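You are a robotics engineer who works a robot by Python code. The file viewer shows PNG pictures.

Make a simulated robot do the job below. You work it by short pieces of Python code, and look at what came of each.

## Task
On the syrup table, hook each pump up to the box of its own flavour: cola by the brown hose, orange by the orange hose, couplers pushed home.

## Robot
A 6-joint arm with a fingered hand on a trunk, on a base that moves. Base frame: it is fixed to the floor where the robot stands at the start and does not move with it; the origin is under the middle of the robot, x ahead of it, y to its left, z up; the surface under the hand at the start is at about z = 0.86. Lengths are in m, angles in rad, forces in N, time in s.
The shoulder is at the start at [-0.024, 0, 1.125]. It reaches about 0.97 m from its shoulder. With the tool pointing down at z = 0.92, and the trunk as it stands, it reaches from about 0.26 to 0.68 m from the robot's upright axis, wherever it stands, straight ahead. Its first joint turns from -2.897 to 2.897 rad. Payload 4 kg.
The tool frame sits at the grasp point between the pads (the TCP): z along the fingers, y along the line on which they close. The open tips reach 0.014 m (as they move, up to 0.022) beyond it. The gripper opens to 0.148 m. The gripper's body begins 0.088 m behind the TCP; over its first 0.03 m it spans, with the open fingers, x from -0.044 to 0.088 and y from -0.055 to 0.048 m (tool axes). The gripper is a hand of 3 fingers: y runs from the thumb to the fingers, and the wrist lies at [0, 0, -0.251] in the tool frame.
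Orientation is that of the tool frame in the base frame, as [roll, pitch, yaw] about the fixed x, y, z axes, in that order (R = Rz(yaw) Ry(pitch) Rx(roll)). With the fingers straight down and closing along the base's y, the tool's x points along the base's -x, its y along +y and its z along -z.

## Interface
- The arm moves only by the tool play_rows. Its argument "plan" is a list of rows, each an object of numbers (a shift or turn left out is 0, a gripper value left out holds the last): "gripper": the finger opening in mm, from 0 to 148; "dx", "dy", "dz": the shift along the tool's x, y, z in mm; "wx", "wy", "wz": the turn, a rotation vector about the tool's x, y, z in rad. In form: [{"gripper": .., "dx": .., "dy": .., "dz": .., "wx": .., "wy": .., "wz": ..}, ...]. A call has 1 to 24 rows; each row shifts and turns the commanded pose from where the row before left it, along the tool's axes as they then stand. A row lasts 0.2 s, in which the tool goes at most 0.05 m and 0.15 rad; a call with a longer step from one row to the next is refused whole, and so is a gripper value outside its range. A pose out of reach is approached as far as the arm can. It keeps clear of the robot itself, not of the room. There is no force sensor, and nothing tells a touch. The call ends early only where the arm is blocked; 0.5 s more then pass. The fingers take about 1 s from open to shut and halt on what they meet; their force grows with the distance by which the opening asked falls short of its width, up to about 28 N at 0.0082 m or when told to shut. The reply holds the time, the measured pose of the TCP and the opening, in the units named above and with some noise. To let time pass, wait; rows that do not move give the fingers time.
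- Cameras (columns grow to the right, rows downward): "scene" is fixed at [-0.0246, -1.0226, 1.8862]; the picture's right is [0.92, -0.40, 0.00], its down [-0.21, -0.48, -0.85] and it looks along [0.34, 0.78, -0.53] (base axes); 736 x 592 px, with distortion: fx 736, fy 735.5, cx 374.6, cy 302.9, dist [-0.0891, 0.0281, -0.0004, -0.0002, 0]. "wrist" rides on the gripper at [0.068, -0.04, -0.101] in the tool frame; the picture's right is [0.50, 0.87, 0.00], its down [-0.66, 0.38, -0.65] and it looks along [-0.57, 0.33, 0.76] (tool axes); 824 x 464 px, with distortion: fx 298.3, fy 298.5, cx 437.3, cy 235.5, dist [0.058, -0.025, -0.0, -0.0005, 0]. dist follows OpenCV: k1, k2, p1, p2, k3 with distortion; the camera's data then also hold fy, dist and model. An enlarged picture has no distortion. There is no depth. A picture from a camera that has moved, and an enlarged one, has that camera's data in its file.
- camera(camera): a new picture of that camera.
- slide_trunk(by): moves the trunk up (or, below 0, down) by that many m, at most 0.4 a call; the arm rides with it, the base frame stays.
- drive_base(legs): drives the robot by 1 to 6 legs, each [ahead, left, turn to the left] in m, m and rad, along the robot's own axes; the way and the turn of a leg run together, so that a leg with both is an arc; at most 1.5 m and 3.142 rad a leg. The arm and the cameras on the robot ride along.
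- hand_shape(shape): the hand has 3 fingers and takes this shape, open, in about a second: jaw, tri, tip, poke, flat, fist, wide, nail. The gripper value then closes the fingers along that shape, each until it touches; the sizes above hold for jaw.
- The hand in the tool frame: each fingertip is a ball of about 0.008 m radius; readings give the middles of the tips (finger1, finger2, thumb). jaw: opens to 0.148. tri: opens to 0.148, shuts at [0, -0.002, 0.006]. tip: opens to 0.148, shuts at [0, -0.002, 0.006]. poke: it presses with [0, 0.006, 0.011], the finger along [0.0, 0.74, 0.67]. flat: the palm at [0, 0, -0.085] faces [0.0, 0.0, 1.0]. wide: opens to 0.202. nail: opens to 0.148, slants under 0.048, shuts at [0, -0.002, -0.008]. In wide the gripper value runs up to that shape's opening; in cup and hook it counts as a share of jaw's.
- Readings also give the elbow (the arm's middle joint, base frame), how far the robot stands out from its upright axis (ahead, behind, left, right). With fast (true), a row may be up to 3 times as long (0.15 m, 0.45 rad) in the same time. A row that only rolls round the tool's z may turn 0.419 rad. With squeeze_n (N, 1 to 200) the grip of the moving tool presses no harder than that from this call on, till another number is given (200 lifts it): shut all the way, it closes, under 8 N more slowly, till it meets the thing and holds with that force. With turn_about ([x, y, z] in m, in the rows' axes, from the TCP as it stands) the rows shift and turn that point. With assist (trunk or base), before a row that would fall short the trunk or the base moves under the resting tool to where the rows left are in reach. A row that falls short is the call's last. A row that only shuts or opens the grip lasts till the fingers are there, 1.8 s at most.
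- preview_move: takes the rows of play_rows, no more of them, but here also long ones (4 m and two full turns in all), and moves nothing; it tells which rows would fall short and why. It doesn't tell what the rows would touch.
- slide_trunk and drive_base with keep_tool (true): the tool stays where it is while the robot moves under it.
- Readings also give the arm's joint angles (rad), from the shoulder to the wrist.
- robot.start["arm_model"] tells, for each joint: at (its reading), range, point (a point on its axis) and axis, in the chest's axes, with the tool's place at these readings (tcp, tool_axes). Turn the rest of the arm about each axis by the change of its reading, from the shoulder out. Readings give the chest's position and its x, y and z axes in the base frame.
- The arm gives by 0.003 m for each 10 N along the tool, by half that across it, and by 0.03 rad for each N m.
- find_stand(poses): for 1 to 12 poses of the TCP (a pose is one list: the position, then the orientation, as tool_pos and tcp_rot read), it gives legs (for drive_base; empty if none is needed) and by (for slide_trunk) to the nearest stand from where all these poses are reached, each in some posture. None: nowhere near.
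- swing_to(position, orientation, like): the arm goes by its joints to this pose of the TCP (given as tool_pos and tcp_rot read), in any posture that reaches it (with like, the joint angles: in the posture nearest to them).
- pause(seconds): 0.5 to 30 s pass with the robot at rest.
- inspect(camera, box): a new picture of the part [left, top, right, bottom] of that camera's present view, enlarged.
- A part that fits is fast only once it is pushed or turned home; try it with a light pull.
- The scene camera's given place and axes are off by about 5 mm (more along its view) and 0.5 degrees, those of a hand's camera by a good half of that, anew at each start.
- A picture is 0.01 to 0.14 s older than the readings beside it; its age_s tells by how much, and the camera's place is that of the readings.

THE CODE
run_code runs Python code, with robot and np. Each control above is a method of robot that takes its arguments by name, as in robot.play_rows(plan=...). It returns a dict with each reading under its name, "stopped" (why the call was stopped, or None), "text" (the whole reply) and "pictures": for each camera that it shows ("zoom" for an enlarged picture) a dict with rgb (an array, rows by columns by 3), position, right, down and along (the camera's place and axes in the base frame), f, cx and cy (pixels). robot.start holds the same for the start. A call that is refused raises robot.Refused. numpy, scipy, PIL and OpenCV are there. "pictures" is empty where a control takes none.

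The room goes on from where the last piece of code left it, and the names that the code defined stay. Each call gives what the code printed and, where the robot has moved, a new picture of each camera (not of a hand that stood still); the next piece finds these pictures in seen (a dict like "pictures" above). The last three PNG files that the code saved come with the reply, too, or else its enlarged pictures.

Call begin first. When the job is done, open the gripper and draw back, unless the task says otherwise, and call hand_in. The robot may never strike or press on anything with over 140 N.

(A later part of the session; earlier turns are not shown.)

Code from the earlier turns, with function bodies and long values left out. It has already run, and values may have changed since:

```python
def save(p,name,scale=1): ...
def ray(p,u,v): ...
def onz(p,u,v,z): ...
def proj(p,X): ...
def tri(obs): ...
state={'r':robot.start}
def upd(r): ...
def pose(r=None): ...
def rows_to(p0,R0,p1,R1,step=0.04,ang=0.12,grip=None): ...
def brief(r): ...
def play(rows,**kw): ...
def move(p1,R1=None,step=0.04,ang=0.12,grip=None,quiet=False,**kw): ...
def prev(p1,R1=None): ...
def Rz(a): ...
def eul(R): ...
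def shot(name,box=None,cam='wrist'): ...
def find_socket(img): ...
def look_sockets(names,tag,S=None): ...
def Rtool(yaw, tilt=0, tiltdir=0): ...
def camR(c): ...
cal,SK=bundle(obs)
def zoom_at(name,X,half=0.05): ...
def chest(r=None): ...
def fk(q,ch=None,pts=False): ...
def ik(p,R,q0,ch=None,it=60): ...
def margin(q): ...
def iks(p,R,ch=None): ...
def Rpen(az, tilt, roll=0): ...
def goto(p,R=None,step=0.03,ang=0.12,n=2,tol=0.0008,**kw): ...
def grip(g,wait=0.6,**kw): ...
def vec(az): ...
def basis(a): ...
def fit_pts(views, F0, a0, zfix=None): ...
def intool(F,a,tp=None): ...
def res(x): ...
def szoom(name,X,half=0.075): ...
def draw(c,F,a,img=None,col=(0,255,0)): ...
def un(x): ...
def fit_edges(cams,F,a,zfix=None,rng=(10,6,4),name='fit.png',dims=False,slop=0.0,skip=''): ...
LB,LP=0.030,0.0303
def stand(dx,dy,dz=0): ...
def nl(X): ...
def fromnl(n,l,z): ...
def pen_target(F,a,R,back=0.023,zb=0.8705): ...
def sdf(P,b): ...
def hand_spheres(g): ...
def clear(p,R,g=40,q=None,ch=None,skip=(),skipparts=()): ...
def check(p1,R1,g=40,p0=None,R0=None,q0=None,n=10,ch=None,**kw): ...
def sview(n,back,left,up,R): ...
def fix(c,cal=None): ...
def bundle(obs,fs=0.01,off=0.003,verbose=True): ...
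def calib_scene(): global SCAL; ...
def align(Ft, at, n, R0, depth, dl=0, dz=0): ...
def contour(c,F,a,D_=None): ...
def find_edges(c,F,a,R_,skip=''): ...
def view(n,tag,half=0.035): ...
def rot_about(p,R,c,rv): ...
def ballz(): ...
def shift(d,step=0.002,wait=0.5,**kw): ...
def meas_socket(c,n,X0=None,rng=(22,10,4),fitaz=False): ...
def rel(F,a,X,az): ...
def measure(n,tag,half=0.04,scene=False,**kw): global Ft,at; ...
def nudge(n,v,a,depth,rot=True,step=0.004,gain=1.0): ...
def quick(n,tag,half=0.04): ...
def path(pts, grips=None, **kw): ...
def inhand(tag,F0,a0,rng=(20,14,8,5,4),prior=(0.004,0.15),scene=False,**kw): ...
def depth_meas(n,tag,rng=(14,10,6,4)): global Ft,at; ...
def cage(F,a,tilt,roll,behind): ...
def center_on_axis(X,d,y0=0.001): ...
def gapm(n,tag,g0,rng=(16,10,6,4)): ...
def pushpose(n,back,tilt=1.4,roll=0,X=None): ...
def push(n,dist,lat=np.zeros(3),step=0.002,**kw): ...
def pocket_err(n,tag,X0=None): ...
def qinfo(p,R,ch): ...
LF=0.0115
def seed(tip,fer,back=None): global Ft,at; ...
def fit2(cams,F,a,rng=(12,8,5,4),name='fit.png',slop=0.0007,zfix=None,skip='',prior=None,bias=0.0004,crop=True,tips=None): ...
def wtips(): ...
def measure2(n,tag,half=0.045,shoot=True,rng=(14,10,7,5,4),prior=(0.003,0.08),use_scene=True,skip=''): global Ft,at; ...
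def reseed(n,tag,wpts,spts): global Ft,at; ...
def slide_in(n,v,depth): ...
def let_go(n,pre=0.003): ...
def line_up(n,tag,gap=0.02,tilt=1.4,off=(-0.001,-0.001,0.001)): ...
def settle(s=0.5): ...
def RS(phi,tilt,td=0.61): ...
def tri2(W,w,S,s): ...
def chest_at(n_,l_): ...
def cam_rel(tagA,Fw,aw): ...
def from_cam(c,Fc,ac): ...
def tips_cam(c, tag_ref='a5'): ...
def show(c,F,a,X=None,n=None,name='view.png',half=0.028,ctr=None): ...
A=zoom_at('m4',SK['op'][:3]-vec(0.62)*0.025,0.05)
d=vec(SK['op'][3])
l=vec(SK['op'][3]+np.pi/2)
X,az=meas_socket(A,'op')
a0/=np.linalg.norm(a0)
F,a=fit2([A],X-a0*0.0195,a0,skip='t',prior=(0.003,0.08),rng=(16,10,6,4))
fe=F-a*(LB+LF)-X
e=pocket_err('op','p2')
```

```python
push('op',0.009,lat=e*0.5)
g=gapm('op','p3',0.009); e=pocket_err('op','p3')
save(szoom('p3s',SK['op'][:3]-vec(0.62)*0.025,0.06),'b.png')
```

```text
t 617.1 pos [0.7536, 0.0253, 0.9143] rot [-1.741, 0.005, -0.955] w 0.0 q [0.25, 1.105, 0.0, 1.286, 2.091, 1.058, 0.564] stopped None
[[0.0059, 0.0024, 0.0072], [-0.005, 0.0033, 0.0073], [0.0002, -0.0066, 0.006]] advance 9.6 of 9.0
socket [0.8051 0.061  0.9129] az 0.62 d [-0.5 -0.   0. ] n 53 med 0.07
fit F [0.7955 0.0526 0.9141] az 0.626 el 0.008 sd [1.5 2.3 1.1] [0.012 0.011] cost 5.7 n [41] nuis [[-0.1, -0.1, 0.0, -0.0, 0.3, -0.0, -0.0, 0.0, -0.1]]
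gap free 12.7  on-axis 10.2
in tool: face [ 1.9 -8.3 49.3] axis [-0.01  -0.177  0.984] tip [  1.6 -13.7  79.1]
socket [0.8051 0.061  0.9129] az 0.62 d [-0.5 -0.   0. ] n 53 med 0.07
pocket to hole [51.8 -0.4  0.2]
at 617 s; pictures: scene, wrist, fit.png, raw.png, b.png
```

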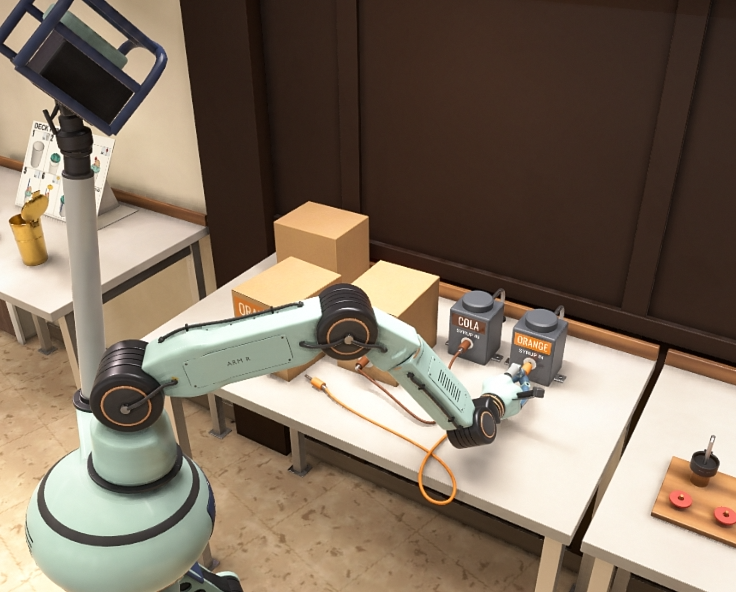

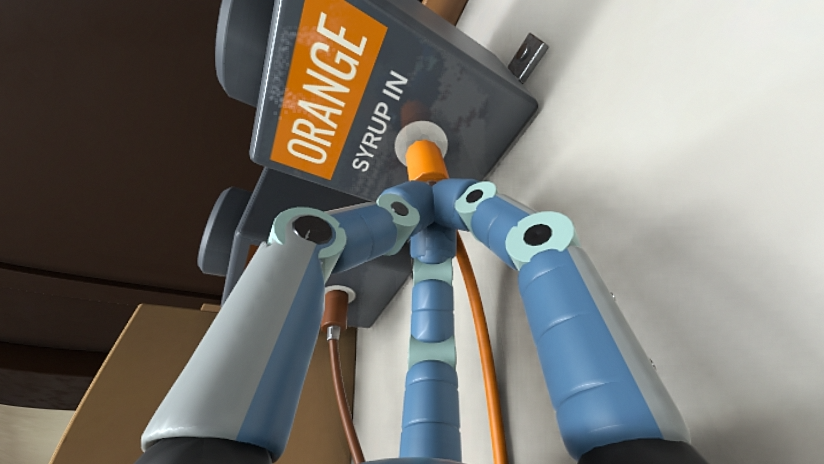

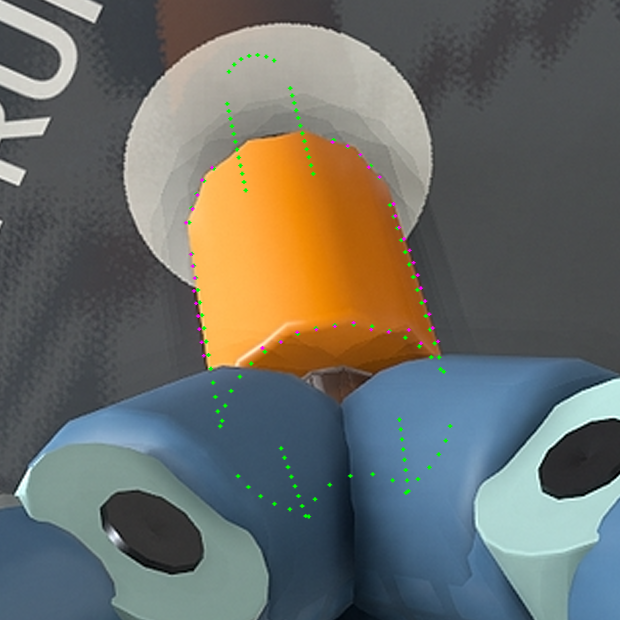

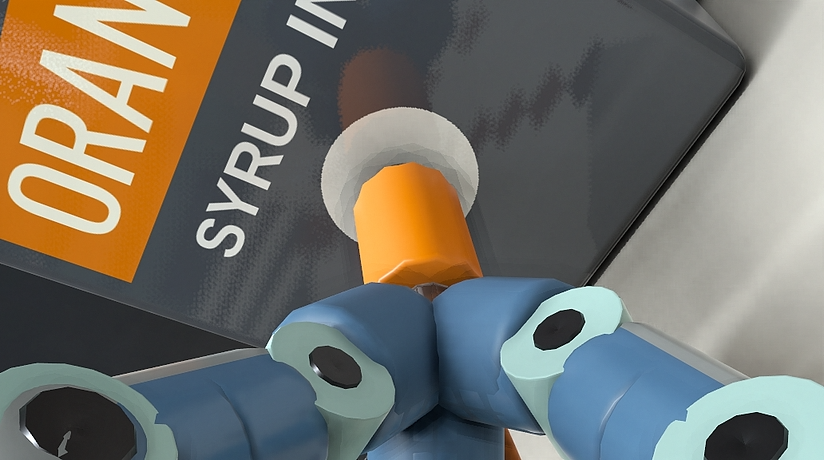

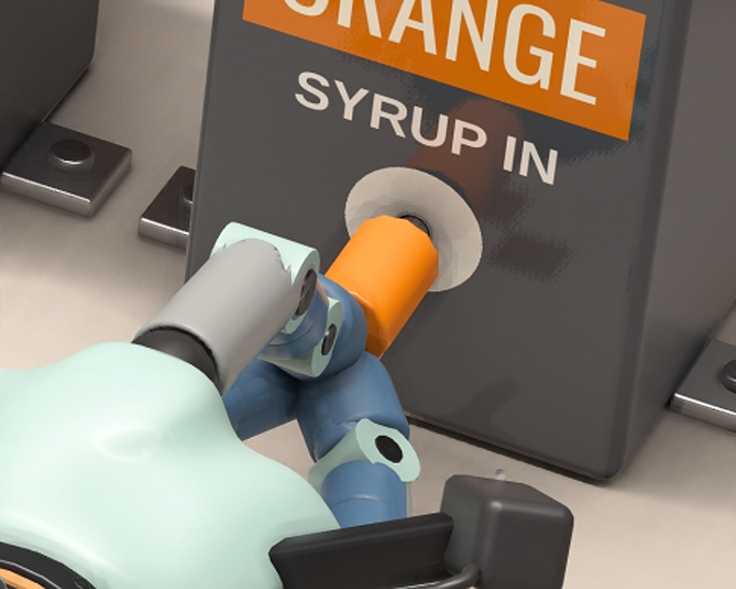

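```python
push('op',0.014)
g=gapm('op','p4',0.001); e=pocket_err('op','p4')
save(szoom('p4s',SK['op'][:3]-vec(0.62)*0.02,0.06),'b.png')
```

```text
t 619.3 pos [0.7623, 0.0305, 0.9114] rot [-1.743, 0.008, -0.959] w 0.0 q [0.236, 1.121, 0.0, 1.246, 2.093, 1.033, 0.583] stopped None
[[0.0059, 0.0024, 0.0072], [-0.005, 0.0033, 0.0073], [0.0002, -0.0066, 0.006]] advance 10.1 of 14.0
socket [0.8056 0.0612 0.9127] az 0.62 d [ 0.   0.1 -0.2] n 51 med 0.08
fit F [0.804  0.0582 0.9138] az 0.627 el 0.008 sd [1.5 2.3 1.1] [0.012 0.011] cost 5.0 n [41] nuis [[-0.0, -0.1, 0.0, 0.0, 0.2, -0.0, -0.0, 0.0, -0.1]]
gap free 3.0  on-axis 0.3
in tool: face [  1.2 -11.   48.9] axis [-0.016 -0.179  0.984] tip [  0.8 -16.4  78.7]
socket [0.8056 0.0612 0.9127] az 0.62 d [ 0.   0.1 -0.2] n 51 med 0.08
pocket to hole [42.2  0.2  2.9]
at 619 s; pictures: scene, wrist, fit.png, raw.png, b.png
```

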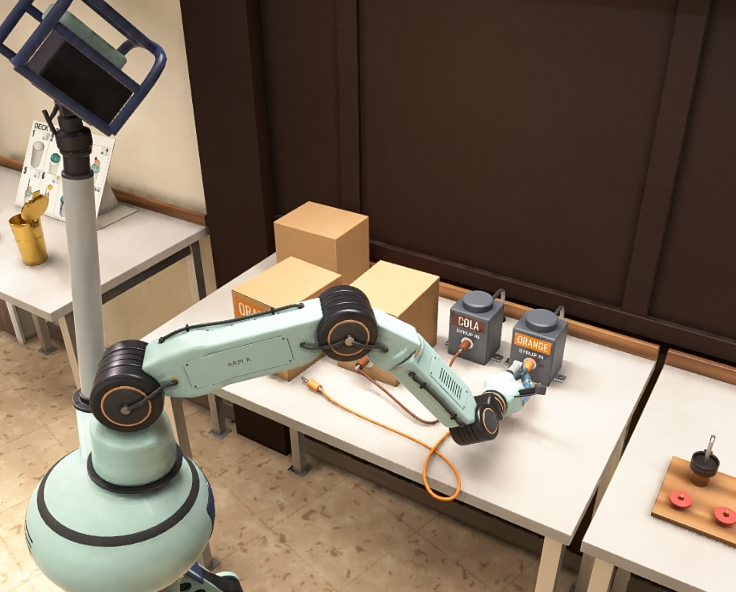

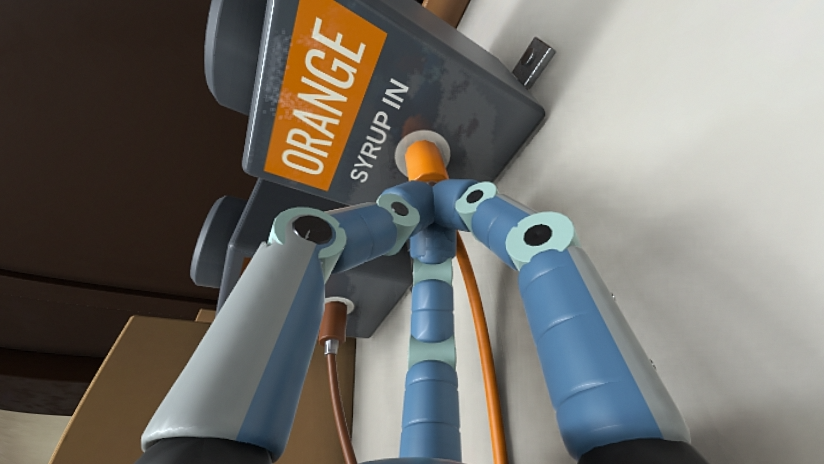

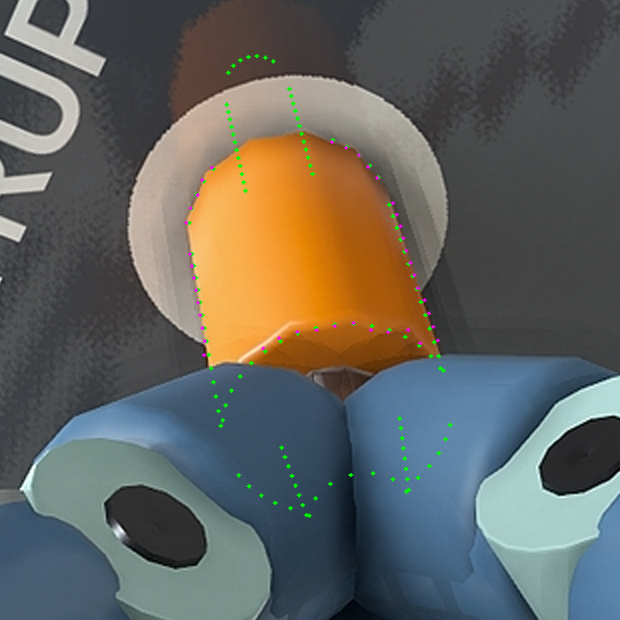

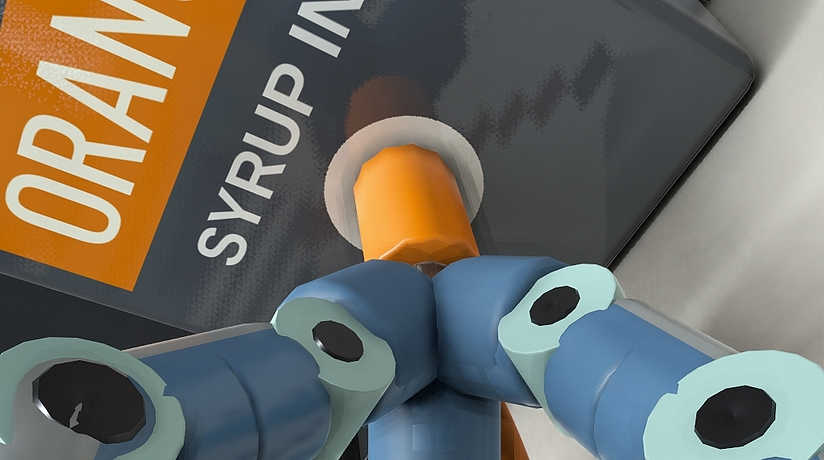

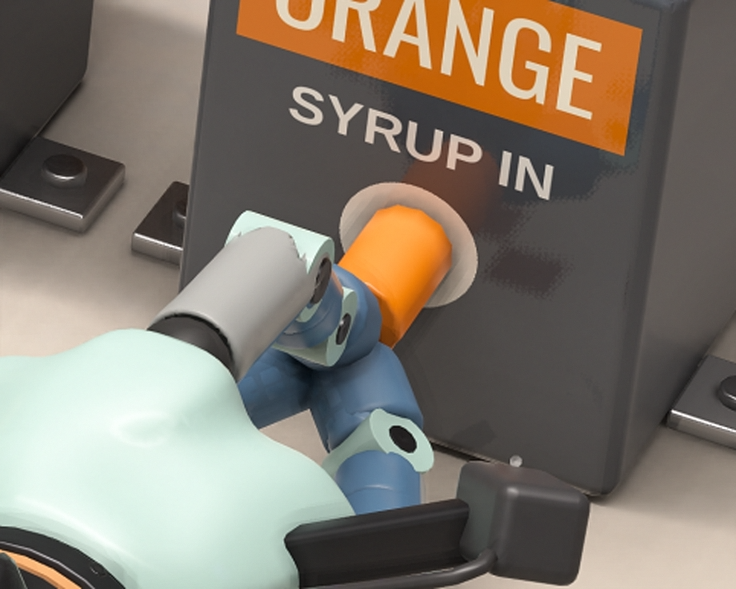

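```python
push('op',0.003)
g=gapm('op','p5',0.0005); e=pocket_err('op','p5')
p,R=pose()
r=path([(p-d*s,R) for s in (0.006,0.012,0.02,0.03,0.04)]+[(p-d*0.045+[0,0,z],R) for z in (0.015,0.035,0.06)]); r=settle(); brief(r)
save(szoom('p5s',SK['op'][:3]-vec(0.62)*0.015,0.05),'b.png')
```

```text
t 620.2 pos [0.7625, 0.0305, 0.9113] rot [-1.743, 0.008, -0.959] w 0.0 q [0.234, 1.122, 0.0, 1.243, 2.091, 1.031, 0.585] stopped None
[[0.0049, 0.0028, 0.0063], [-0.005, 0.0033, 0.0073], [0.0002, -0.0066, 0.006]] advance 0.2 of 3.0
socket [0.8055 0.0612 0.9126] az 0.621 d [-0.   0.1 -0.3] n 50 med 0.07
fit F [0.8041 0.0585 0.9136] az 0.627 el 0.008 sd [1.5 2.3 1.1] [0.012 0.011] cost 5.3 n [41] nuis [[-0.0, -0.1, 0.0, 0.0, 0.2, -0.0, 0.0, 0.0, -0.1]]
gap free 2.7  on-axis 0.2
in tool: face [  1.  -10.9  49.1] axis [-0.015 -0.179  0.984] tip [  0.5 -16.3  78.9]
socket [0.8055 0.0612 0.9126] az 0.621 d [-0.   0.1 -0.3] n 50 med 0.07
pocket to hole [42.   0.1  3. ]
t 622.8 pos [0.7342, 0.0109, 0.9731] rot [-1.737, 0.005, -0.952] w 0.0 q [0.283, 0.948, 0.0, 1.428, 2.054, 1.075, 0.588] stopped None
at 623 s; pictures: scene, wrist, fit.png, raw.png, b.png
```

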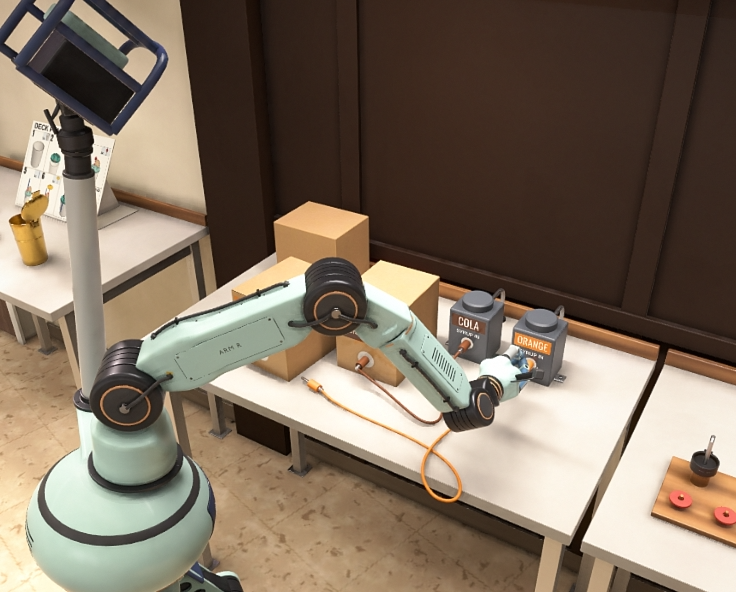

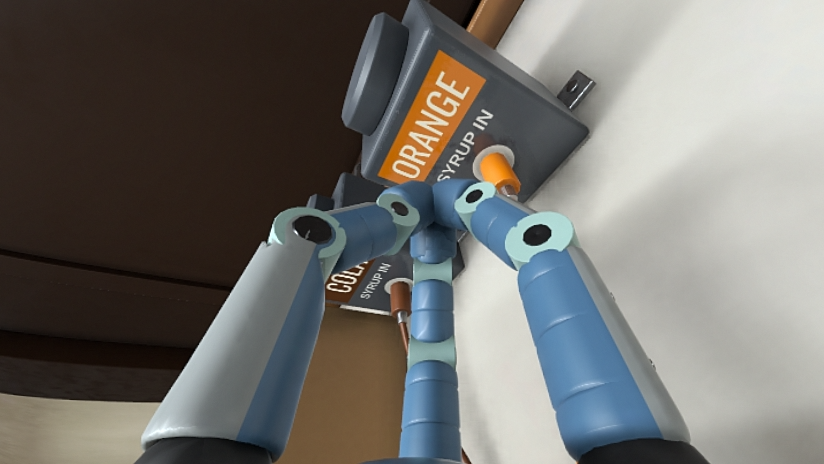

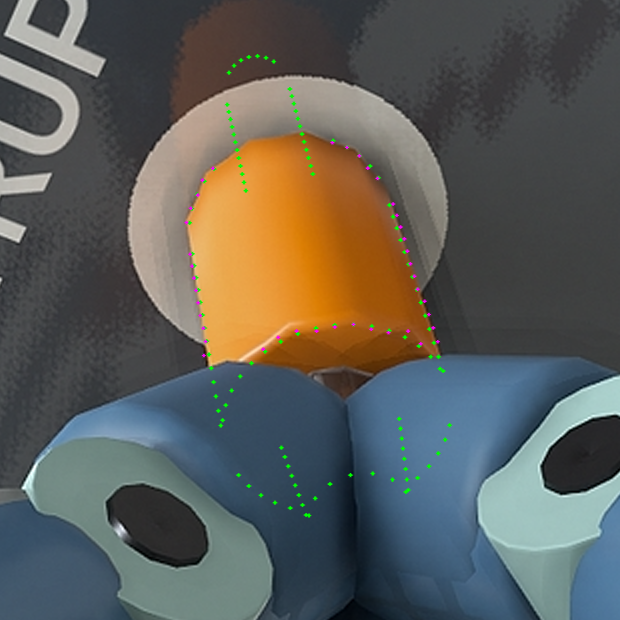

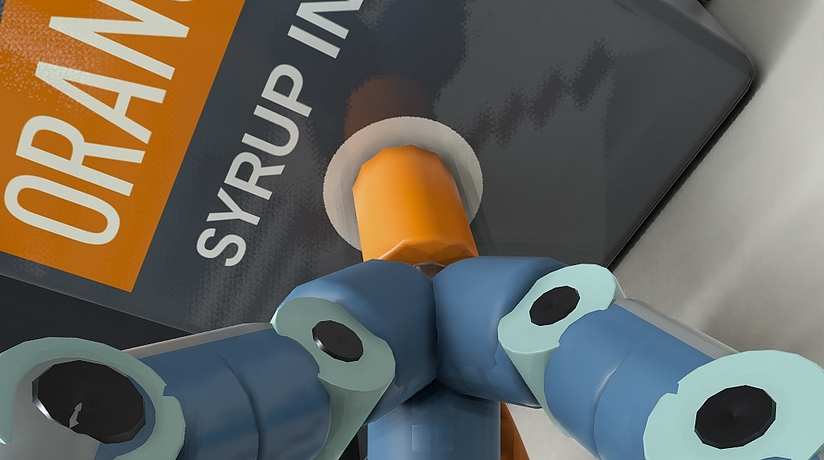

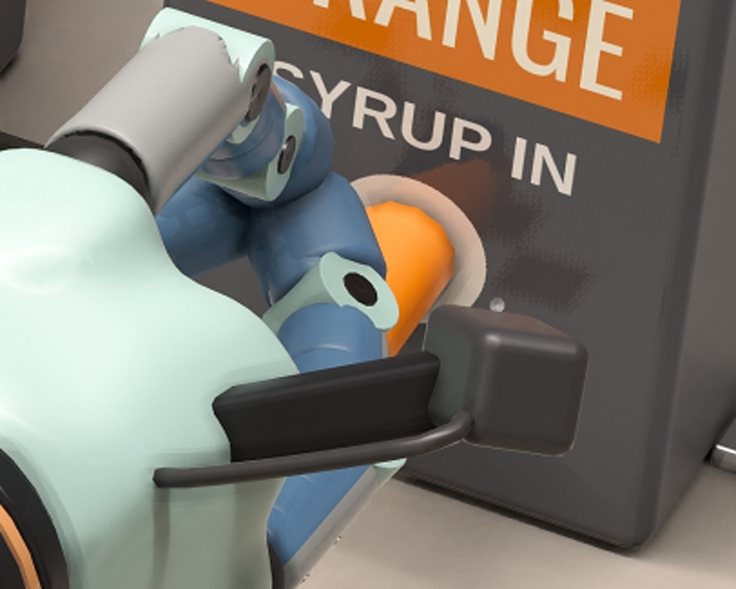

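```python
w1=(fromnl(0.53,-0.40,1.06),Rpen(0.62,0.9)); w2=(fromnl(0.36,-0.15,1.10),Rpen(1.2,0.6))
c1=check(*w1,34); c2=check(*w2,34,*w1,c1['q']); print(c1,c2)
assert min(c1['clear'][0],c2['clear'][0])>0.02 and min(c1['margin'],c2['margin'])>0.1
r=move(*w1,step=0.025,ang=0.1,grip=34)
save(szoom('p6s',SK['op'][:3]-vec(0.62)*0.015,0.04),'a.png')
save(szoom('ts',fromnl(0.45,-0.2,0.9),0.33),'c.png',1.5)
Sz=szoom('Bs',fromnl(0.42,-0.02,0.87),0.06); save(Sz,'b.png')
```

```text
{'clear': (0.079, 'op', 'tip'), 'margin': 0.86, 'jump': 0.11, 'err': 0.0, 'q': array([0.33, 0.54, 0.  , 1.57, 1.29, 0.76, 1.27])} {'clear': (0.102, 'cb', 'tip'), 'margin': 0.41, 'jump': 0.07, 'err': 0.0, 'q': array([ 0.25, -0.03,  0.  ,  2.16,  0.79,  0.98,  1.2 ])}
t 624.4 pos [0.6648, -0.0222, 1.0573] rot [-2.245, 0.002, -0.956] w 0.034 q [0.319, 0.541, 0.0, 1.564, 1.29, 0.747, 1.276] stopped None
at 624 s; pictures: scene, wrist, a.png, c.png, b.png
```

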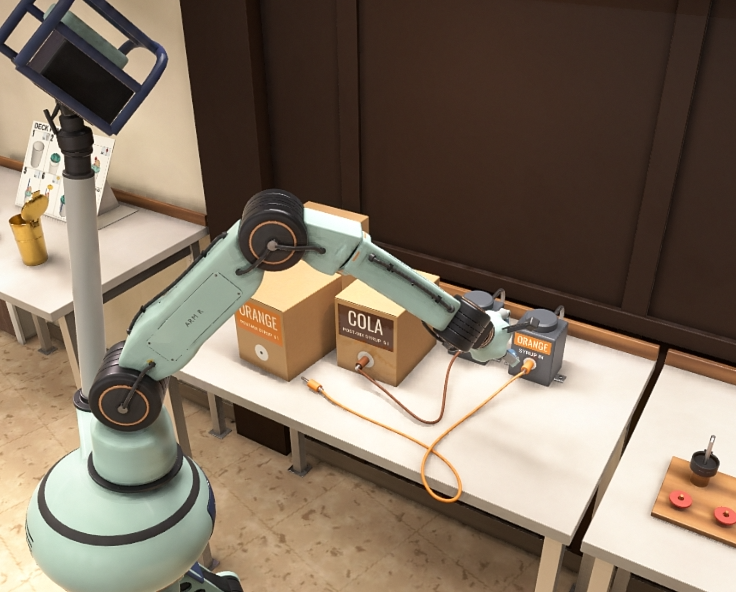

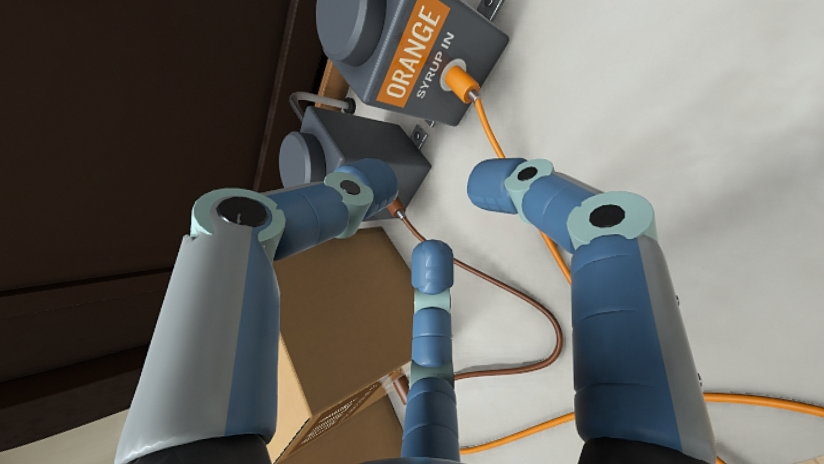

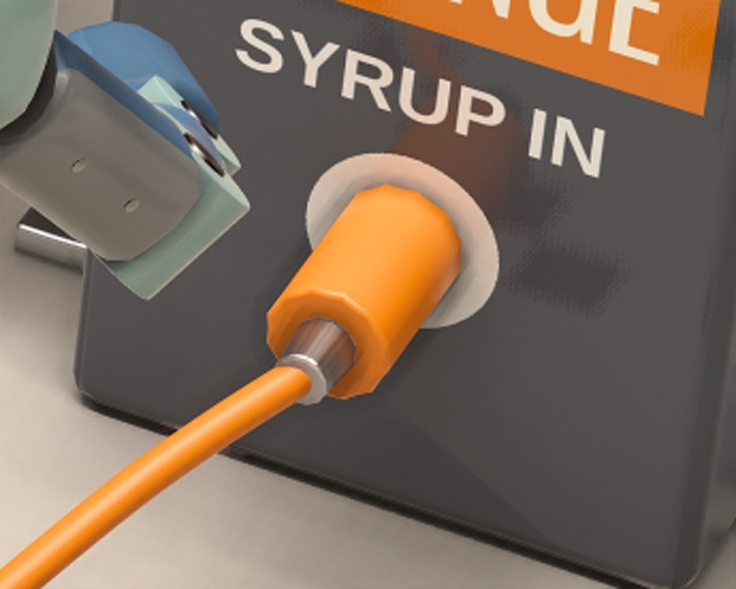

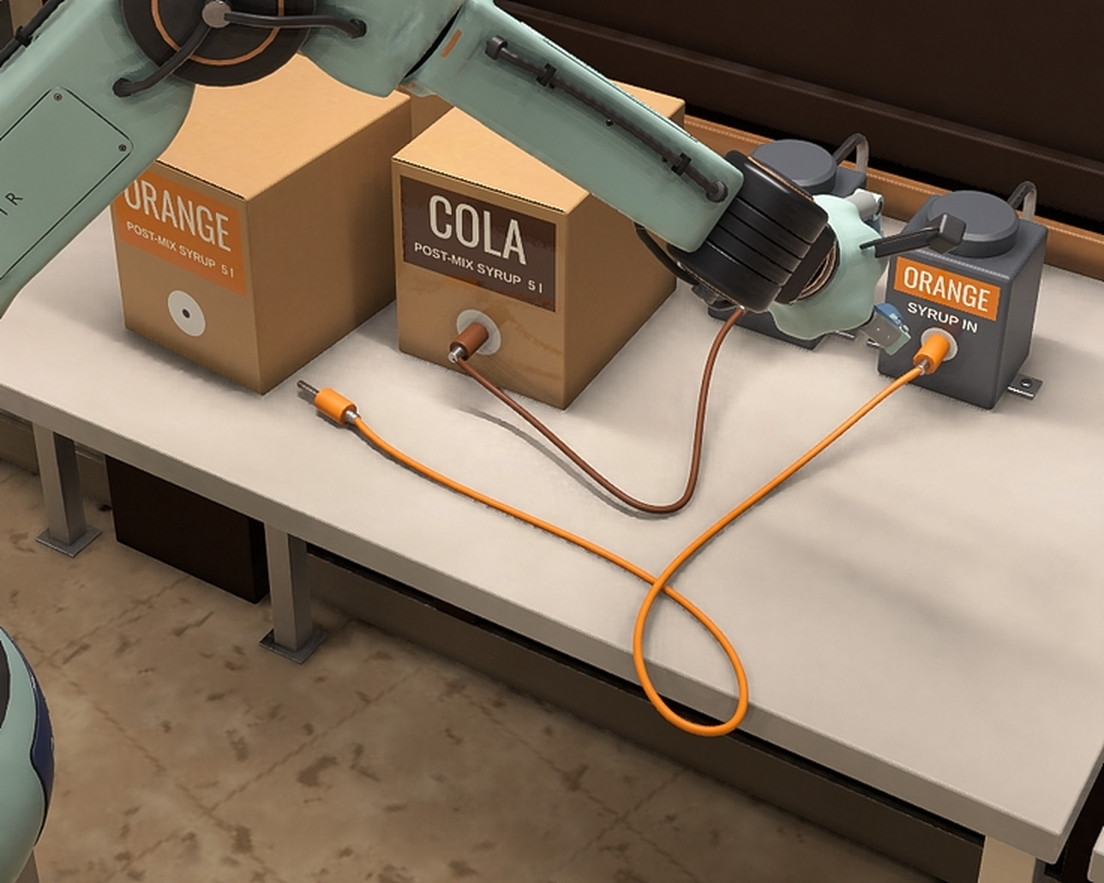

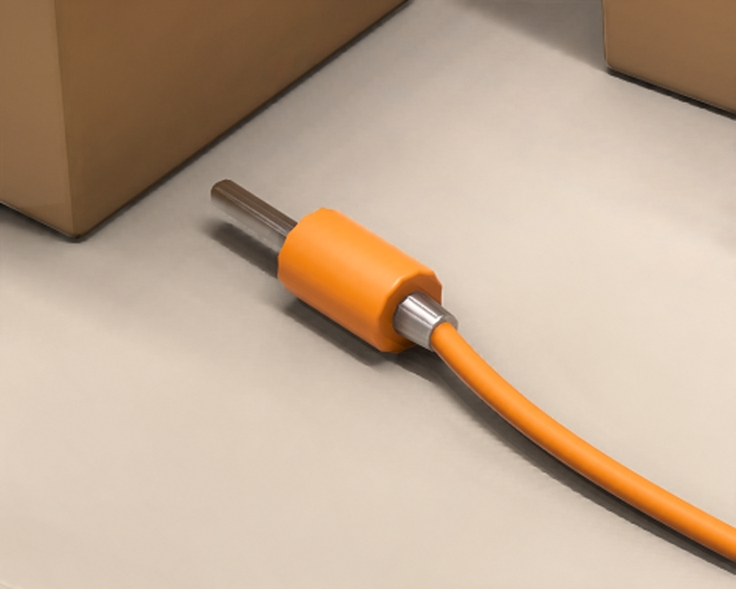

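```python
tip=onz(Sz,218,188,0.8703); fer=onz(Sz,443,335,0.8703); a=(tip-fer)/np.linalg.norm(tip-fer); F=fer+a*(LB+LF); print(np.linalg.norm(tip-fer))
FB,aB=fit2([Sz],F,a,zfix=0.8703,prior=(0.004,0.1)); azB=np.arctan2(aB[1],aB[0]); print(nl(FB),azB-0.61)
Ri=Rpen(0.51,0.88,-0.1); pi_=SK['ob'][:3]-vec(0.51)*0.06+[0,0,0.01]
for st in [(-0.1,0.0),(-0.1,0.1),(-0.1,0.2),(-0.15,0.15),(-0.15,0.25),(-0.2,0.1),(-0.2,0.2),(-0.05,0.25),(-0.05,0.3)]:
    ch=chest_at(*st)
    out=[]
    for dy in (0,-0.12):
        Rg=Rpen(azB+dy,0.75); tg=pen_target(FB,vec(azB),Rg,0.02,0.871)
        out+=[(np.round(q,2).tolist(),round(float(margin(q)),2),clear(tg,Rg,34,q,ch,skip=('table',))) for q in iks(tg,Rg,ch) if q[5]>0]
    print(st,out,'\n    ins',qinfo(pi_,Ri,ch))
```

```text
0.07031695979335482
fit F [0.35   0.2432 0.8702] az 1.978 el 0.01 sd [0.8 1.2 0.5] [0.007 0.008] cost 11.3 n [93] nuis [[0.0, -0.0, -0.1, -0.1, 0.5, -0.0, -0.2, 0.2, -0.0]]
[ 0.426 -0.001  0.87 ] 1.3681159015231095
(-0.1, 0.0) [([-0.24, 0.77, 0.0, 1.65, 0.9, 0.98, 0.74], 0.92, (0.013, 'cb', 'cam')), ([-0.24, 0.74, 0.0, 1.73, 1.0, 0.9, 0.73], 0.84, (0.017, 'cbc', 'knuckle'))] 
    ins [([-1.11, 0.53, 0.0, 2.42, -2.33, 0.86, -0.36], 0.15)]
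(-0.1, 0.1) [([-0.08, 0.85, 0.0, 1.45, 0.78, 1.14, 0.75], 0.87, (0.013, 'cb', 'cam')), ([-0.07, 0.81, 0.0, 1.54, 0.86, 1.05, 0.76], 0.95, (0.017, 'cbc', 'knuckle'))] 
    ins [([-0.8, 0.47, 0.0, 2.52, -2.69, 0.87, -0.27], 0.04)]
(-0.1, 0.2) [([0.05, 0.98, 0.0, 1.15, 0.68, 1.34, 0.78], 0.67, (0.013, 'cb', 'cam')), ([0.06, 0.93, 0.0, 1.26, 0.75, 1.24, 0.8], 0.77, (0.017, 'cbc', 'knuckle'))] 
    ins [([-0.46, 0.44, 0.0, 2.53, -3.07, 0.84, -0.21], -0.21)]
(-0.15, 0.15) [([-0.05, 1.02, 0.0, 1.07, 0.72, 1.31, 0.88], 0.7, (0.013, 'cb', 'cam')), ([-0.05, 0.96, 0.0, 1.19, 0.78, 1.2, 0.9], 0.8, (0.017, 'cbc', 'knuckle'))] 
    ins [([-0.63, 0.49, 0.0, 2.39, -2.85, 0.75, -0.29], 0.01)]
(-0.15, 0.25) [([0.06, 1.27, 0.0, 0.52, 0.66, 1.61, 0.99], 0.4, (0.013, 'cb', 'cam')), ([0.08, 1.16, 0.0, 0.76, 0.71, 1.45, 0.98], 0.56, (0.017, 'cbc', 'knuckle'))] 
    ins [([-0.34, 0.48, 0.0, 2.35, 3.07, 0.69, -0.17], -0.21)]
(-0.2, 0.1) [([-0.16, 1.08, 0.0, 0.94, 0.73, 1.3, 1.0], 0.7, (0.013, 'cb', 'cam')), ([-0.15, 1.02, 0.0, 1.08, 0.79, 1.18, 1.02], 0.82, (0.017, 'cbc', 'knuckle'))] 
    ins [([-0.75, 0.55, 0.0, 2.21, -2.64, 0.66, -0.41], 0.23)]
(-0.2, 0.2) [([-0.02, 1.22, 0.0, 0.64, 0.72, 1.44, 1.1], 0.57, (0.017, 'cbc', 'knuckle'))] 
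    ins [([-0.5, 0.53, 0.0, 2.22, -2.99, 0.62, -0.26], -0.13)]
(-0.05, 0.25) [([0.16, 0.97, 0.0, 1.18, 0.64, 1.38, 0.7], 0.63, (0.013, 'cb', 'cam')), ([0.18, 0.93, 0.0, 1.28, 0.71, 1.29, 0.72], 0.72, (0.017, 'cbc', 'knuckle'))] 
    ins [([-0.23, 0.42, 0.0, 2.63, 2.97, 0.92, -0.18], -0.11)]
(-0.05, 0.3) [([0.21, 1.08, 0.0, 0.94, 0.61, 1.51, 0.74], 0.5, (0.013, 'cb', 'cam')), ([0.23, 1.03, 0.0, 1.06, 0.67, 1.41, 0.77], 0.6, (0.017, 'cbc', 'knuckle'))] 
    ins [([-0.06, 0.42, 0.0, 2.57, 2.77, 0.86, -0.13], -0.0)]
at 624 s; pictures: fit.png
```

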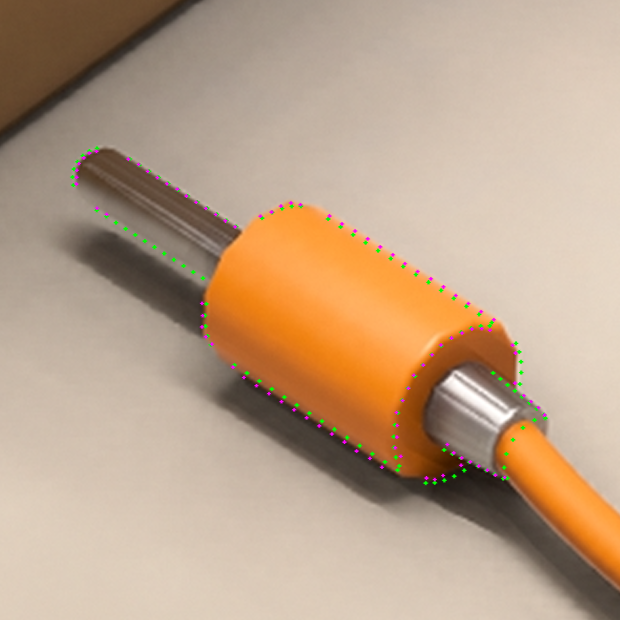

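```python
for st in [(-0.15,0.4),(-0.15,0.45),(-0.2,0.4),(-0.2,0.45),(-0.25,0.42),(-0.25,0.5),(-0.3,0.45)]:
    ch=chest_at(*st)
    print(st,'ins',qinfo(pi_,Ri,ch),'push',qinfo(*pushpose('ob',0.07),ch),qinfo(*pushpose('ob',0.04),ch))
```

```text
(-0.15, 0.4) ins [([0.02, 0.54, 0.0, 2.13, 2.51, 0.6, 0.13], 0.36)] push [([0.15, 0.85, 0.0, 2.19, 2.49, 1.44, -0.01], 0.37)] [([0.1, 0.86, 0.0, 2.12, 2.52, 1.38, 0.03], 0.34)]
(-0.15, 0.45) ins [([0.11, 0.59, 0.0, 2.03, 2.31, 0.58, 0.26], 0.54)] push [([0.24, 0.87, 0.0, 2.08, 2.39, 1.37, 0.07], 0.48)] [([0.19, 0.88, 0.0, 2.01, 2.42, 1.32, 0.1], 0.44)]
(-0.2, 0.4) ins [([-0.05, 0.6, 0.0, 1.99, 2.52, 0.51, 0.18], 0.34)] push [([0.07, 0.86, 0.0, 2.08, 2.56, 1.35, 0.05], 0.3)] [([0.03, 0.88, 0.0, 1.99, 2.59, 1.29, 0.08], 0.28)]
(-0.2, 0.45) ins [([0.04, 0.64, 0.0, 1.89, 2.3, 0.49, 0.34], 0.56)] push [([0.15, 0.89, 0.0, 1.97, 2.46, 1.29, 0.12], 0.41)] [([0.11, 0.9, 0.0, 1.89, 2.48, 1.23, 0.15], 0.38)]
(-0.25, 0.42) ins [([-0.07, 0.68, 0.0, 1.79, 2.4, 0.41, 0.32], 0.46)] push [([0.03, 0.9, 0.0, 1.91, 2.57, 1.23, 0.12], 0.29)] [([0.0, 0.92, 0.0, 1.81, 2.59, 1.16, 0.14], 0.27)]
(-0.25, 0.5) ins [([0.06, 0.76, 0.0, 1.61, 2.0, 0.41, 0.66], 0.86)] push [([0.16, 0.95, 0.0, 1.72, 2.41, 1.15, 0.25], 0.45)] [([0.12, 0.98, 0.0, 1.62, 2.42, 1.09, 0.28], 0.44)]
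(-0.3, 0.45) ins [([-0.07, 0.78, 0.0, 1.55, 2.12, 0.32, 0.62], 0.74)] push [([0.02, 0.96, 0.0, 1.69, 2.55, 1.1, 0.2], 0.31)] [([-0.01, 0.99, 0.0, 1.59, 2.56, 1.03, 0.23], 0.31)]
at 624 s; pictures: none, as the robot has not moved
```

```python
def drive_to(n_,l_,**kw):
    b=fromnl(n_,l_,0); x,y,hd=state['r']['robot x, y, heading']; dd=Rz(-hd)@np.array([b[0]-x,b[1]-y,0])
    r=upd(robot.drive_base(legs=[[float(dd[0]),float(dd[1]),0]],**kw)); brief(r); x,y,hd=r['robot x, y, heading']; print('base',nl([x,y,0]),hd,'hand',nl(pose()[0])); return r
drive_to(-0.13,0.24)
Sz=szoom('obtop',fromnl(0.5,0.12,0.99),0.16); save(Sz,'a.png',2)
```

```text
t 626.6 pos [0.429, 0.063, 1.0583] rot [-2.246, 0.001, -0.956] w 0.034 q [0.321, 0.541, 0.0, 1.562, 1.288, 0.749, 1.279] stopped None
base [-0.124  0.238  0.   ] -0.006 hand [ 0.388 -0.194  1.058]
at 627 s; pictures: scene, wrist, a.png
```

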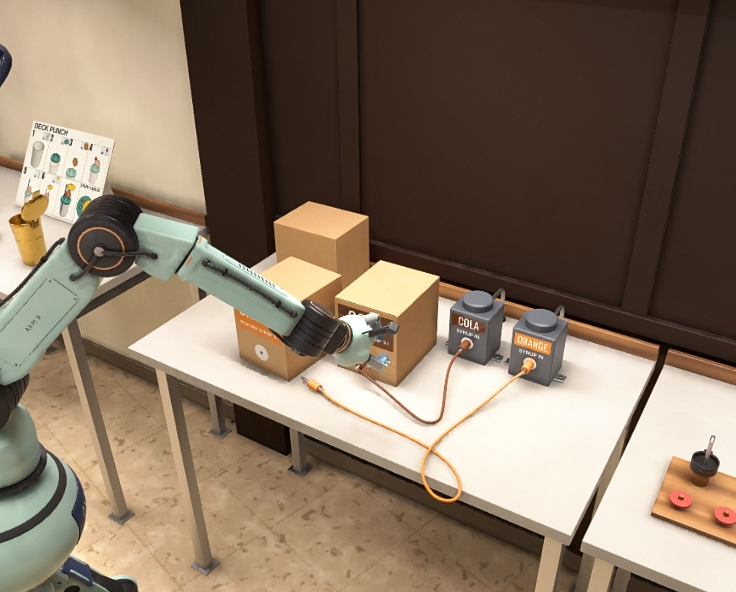

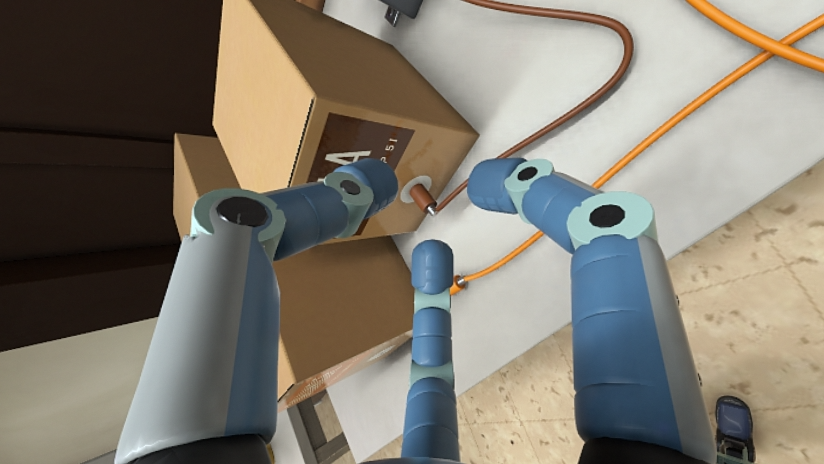

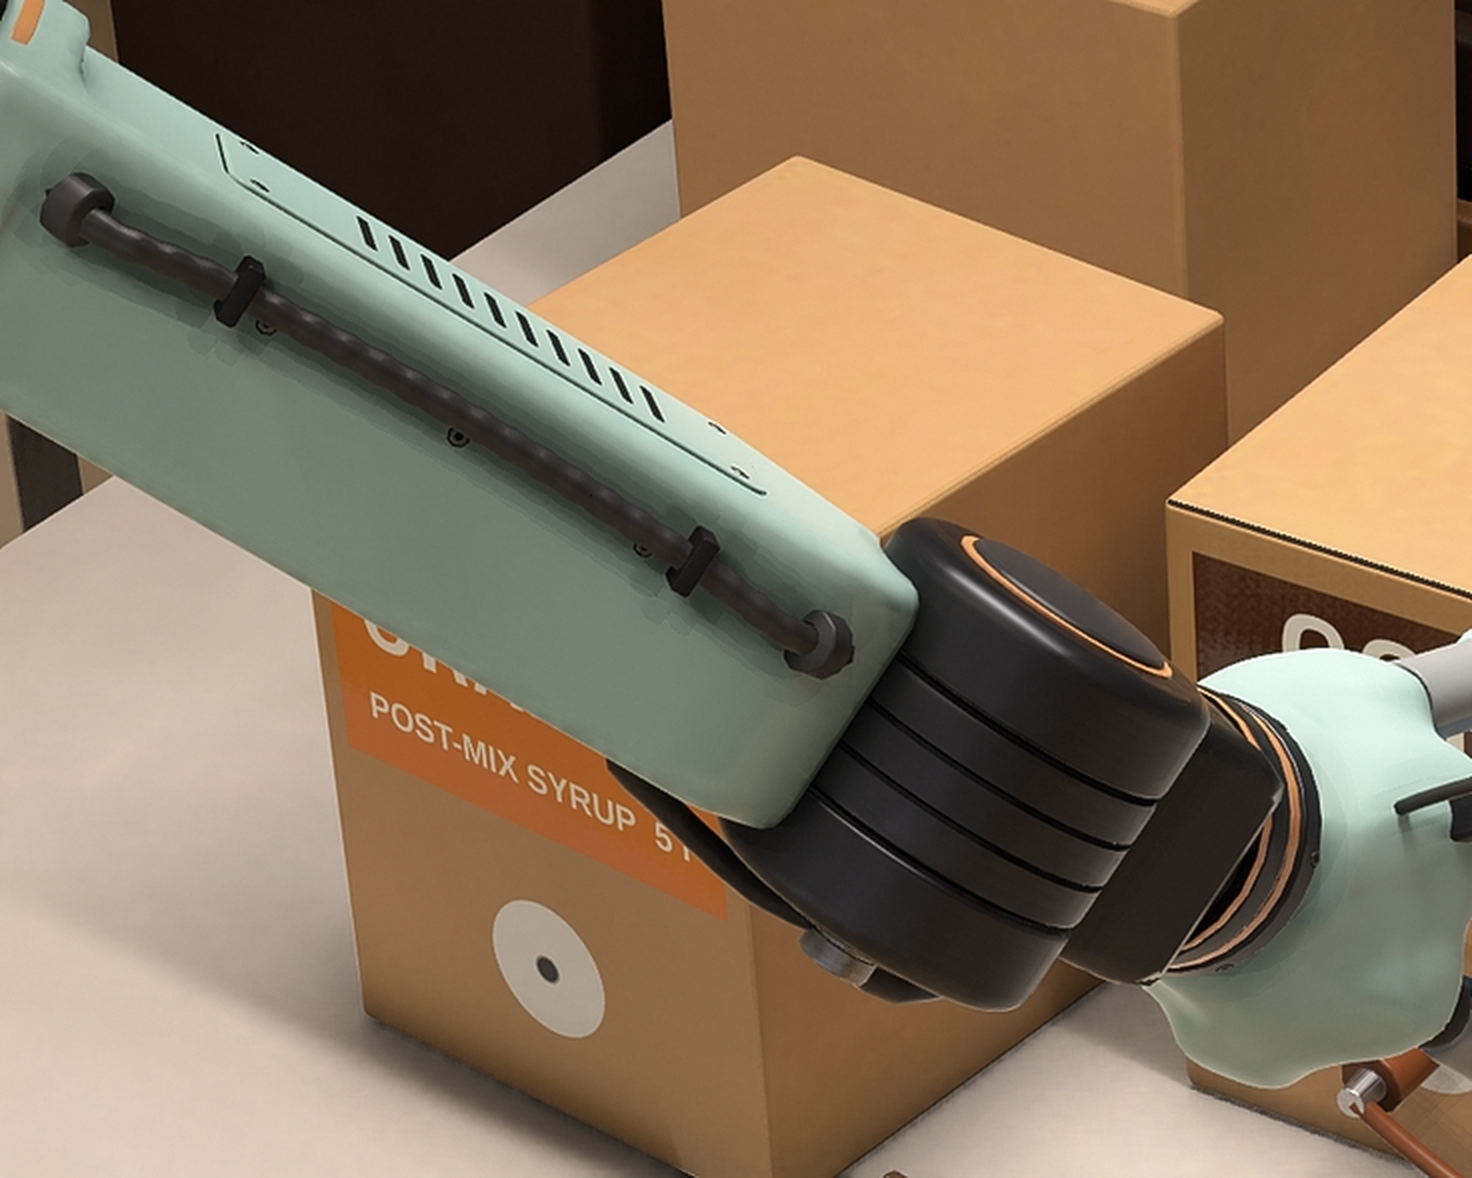

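```python
P={k:onz(Sz,u/2,v/2,1.053) for k,(u,v) in dict(BL=(797,156),BR=(1223,316),L=(530,303),Rr=(880,538)).items()}
ang=lambda v:np.arctan2(v[1],v[0])
print(ang(P['BL']-P['L']),ang(P['BR']-P['Rr']),ang(P['BL']-P['BR'])-np.pi/2)
print(proj(Sz,[SK['ob'][:3]])*2)
Rg=Rpen(azB-0.12,0.75); tg=pen_target(FB,vec(azB),Rg,0.02,0.871)
w1=(fromnl(0.37,-0.07,1.0),Rpen(1.5,0.75)); h=tg+[0,0,0.035]
c1=check(*w1,34); c2=check(h,Rg,34,*w1,c1['q']); c3=check(tg,Rg,34,h,Rg,c2['q'],skip=('table',)); print(c1,c2,c3,sep='\n')
```

```text
0.5150334901341397 0.538550847517629 0.5232928245303126
[[546.43941942 969.45154425]]
{'clear': (0.098, 'ob', 'dist'), 'margin': 0.76, 'jump': 0.06, 'err': 0.0, 'q': array([0.23, 0.71, 0.  , 1.34, 0.82, 1.25, 1.02])}
{'clear': (0.018, 'cbc', 'knuckle'), 'margin': 0.61, 'jump': 0.05, 'err': 0.0, 'q': array([0.08, 1.01, 0.  , 0.99, 0.71, 1.4 , 0.93])}
{'clear': (0.017, 'cbc', 'knuckle'), 'margin': 0.61, 'jump': 0.01, 'err': 0.0, 'q': array([0.08, 1.07, 0.  , 0.97, 0.72, 1.37, 0.9 ])}
at 627 s; pictures: none, as the robot has not moved
```

```python
SK['ob'][3]=0.525
r=move(*w1,step=0.025,ang=0.1)
grip(34,0.3,squeeze_n=8)
goto(h,Rg,step=0.012,ang=0.06,n=1)
A=zoom_at('b3',FB,0.05)
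FB,aB=fit2([A],FB,vec(azB),zfix=0.8703,prior=(0.005,0.1),rng=(30,18,10,6,4))
azB=np.arctan2(aB[1],aB[0]); print(FB,azB); intool(FB,aB)
```

```text
t 628.8 pos [0.3414, 0.1534, 0.9995] rot [-2.387, 0.002, -0.068] w 0.034 q [0.232, 0.707, 0.0, 1.34, 0.822, 1.255, 1.018] stopped None
grip 34 w 0.034 [[22.2, 13.0, 6.0], [-22.2, 11.6, 6.5], [-0.7, -25.1, 5.5]]
t 634.3 pos [0.3573, 0.2283, 0.9165] rot [-2.388, -0.001, 0.288] w 0.034 q [0.084, 1.005, 0.0, 0.986, 0.714, 1.405, 0.927] stopped None
fit F [0.3486 0.2419 0.8703] az 1.959 el 0.028 sd [0.8 0.7 0.5] [0.006 0.011] cost 9.5 n [81] nuis [[-0.0, -0.0, 0.1, -0.2, 0.0, 0.2, -0.1, 0.2, 0.1]]
[0.3485836  0.24190383 0.87034329] 1.9590198608512637
in tool: face [-4.5 20.3 44.3] axis [-0.1   -0.745  0.66 ] tip [-7.6 -2.3 64.3]
at 634 s; pictures: scene, wrist, fit.png
```

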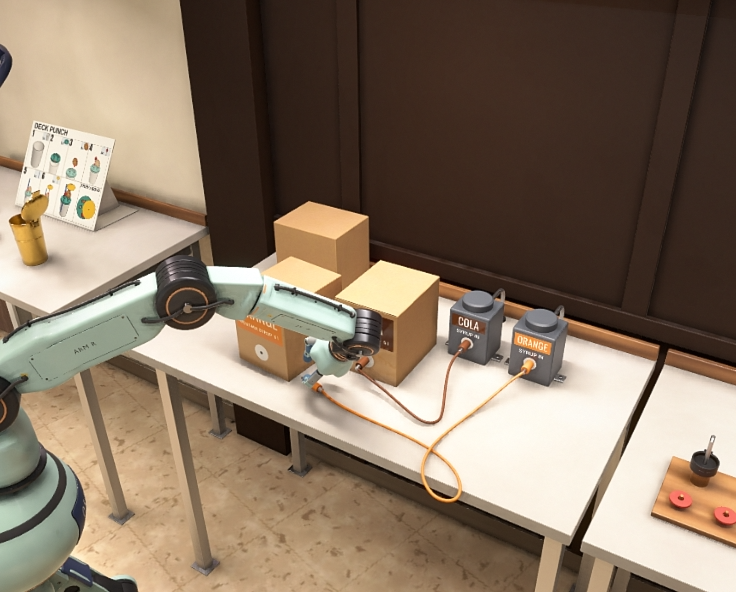

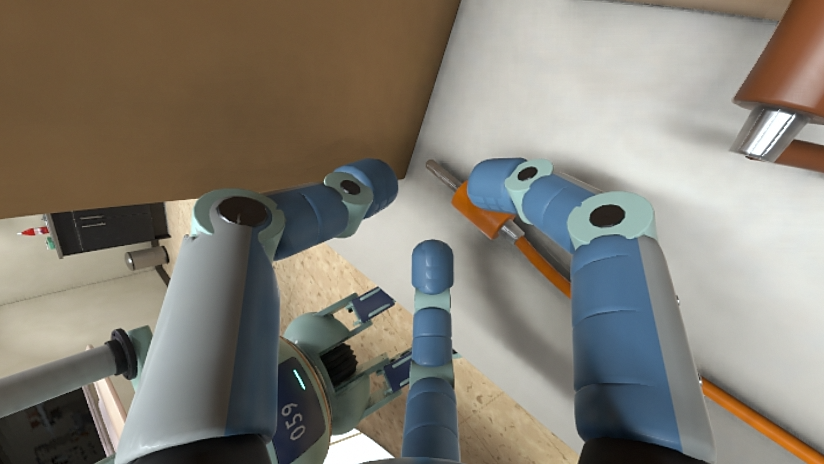

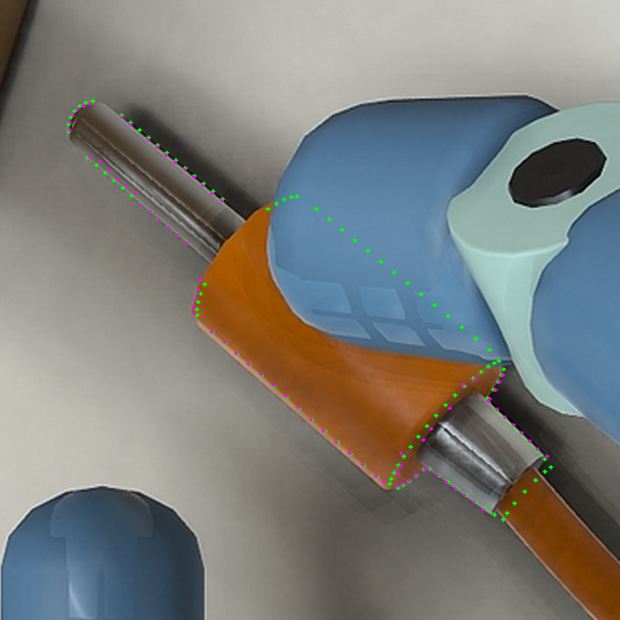

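```python
Rg=Rpen(azB-0.06,0.76); tg=pen_target(FB,vec(azB),Rg,0.020,0.871)
c=check(tg,Rg,34,skip=('table',)); print(c); assert c['clear'][0]>0.01
r=move(tg+[0,0,0.018],Rg,step=0.006,ang=0.03)
goto(tg+[0,0,0.0005],Rg,step=0.004,n=1); print(ballz())
F,a,Ft,at=inhand('b4',FB,vec(azB),zfix=0.8703)
```

```text
{'clear': (0.017, 'cbc', 'knuckle'), 'margin': 0.59, 'jump': 0.01, 'err': 0.0, 'q': array([0.08, 1.09, 0.  , 0.93, 0.7 , 1.41, 0.89])}
t 635.3 pos [0.3562, 0.2254, 0.8988] rot [-2.389, -0.001, 0.331] w 0.034 q [0.086, 1.049, 0.0, 0.946, 0.698, 1.422, 0.897] stopped None
t 638.3 pos [0.3554, 0.2254, 0.8837] rot [-2.385, -0.003, 0.327] w 0.034 q [0.086, 1.08, 0.0, 0.929, 0.7, 1.412, 0.888] stopped None
[0.8705 0.8709 0.8969]
fit F [0.3496 0.2426 0.8704] az 1.969 el 0.007 sd [0.8 0.7 0.4] [0.004 0.007] cost 15.7 n [100] nuis [[0.0, 0.0, 0.3, -0.3, 0.5, 0.1, -0.1, 0.2, 0.2]]
in tool: face [-0.  -4.1 22.1] axis [-0.071 -0.73   0.679] tip [ -2.2 -26.2  42.7]
  f1 along -25.0 up 0.1 right 20.5
  f2 along -20.5 up 0.7 right -23.7
  th along 4.1 up 26.5 right -0.4
  tilt 0.747
at 638 s; pictures: scene, wrist, fit.png
```

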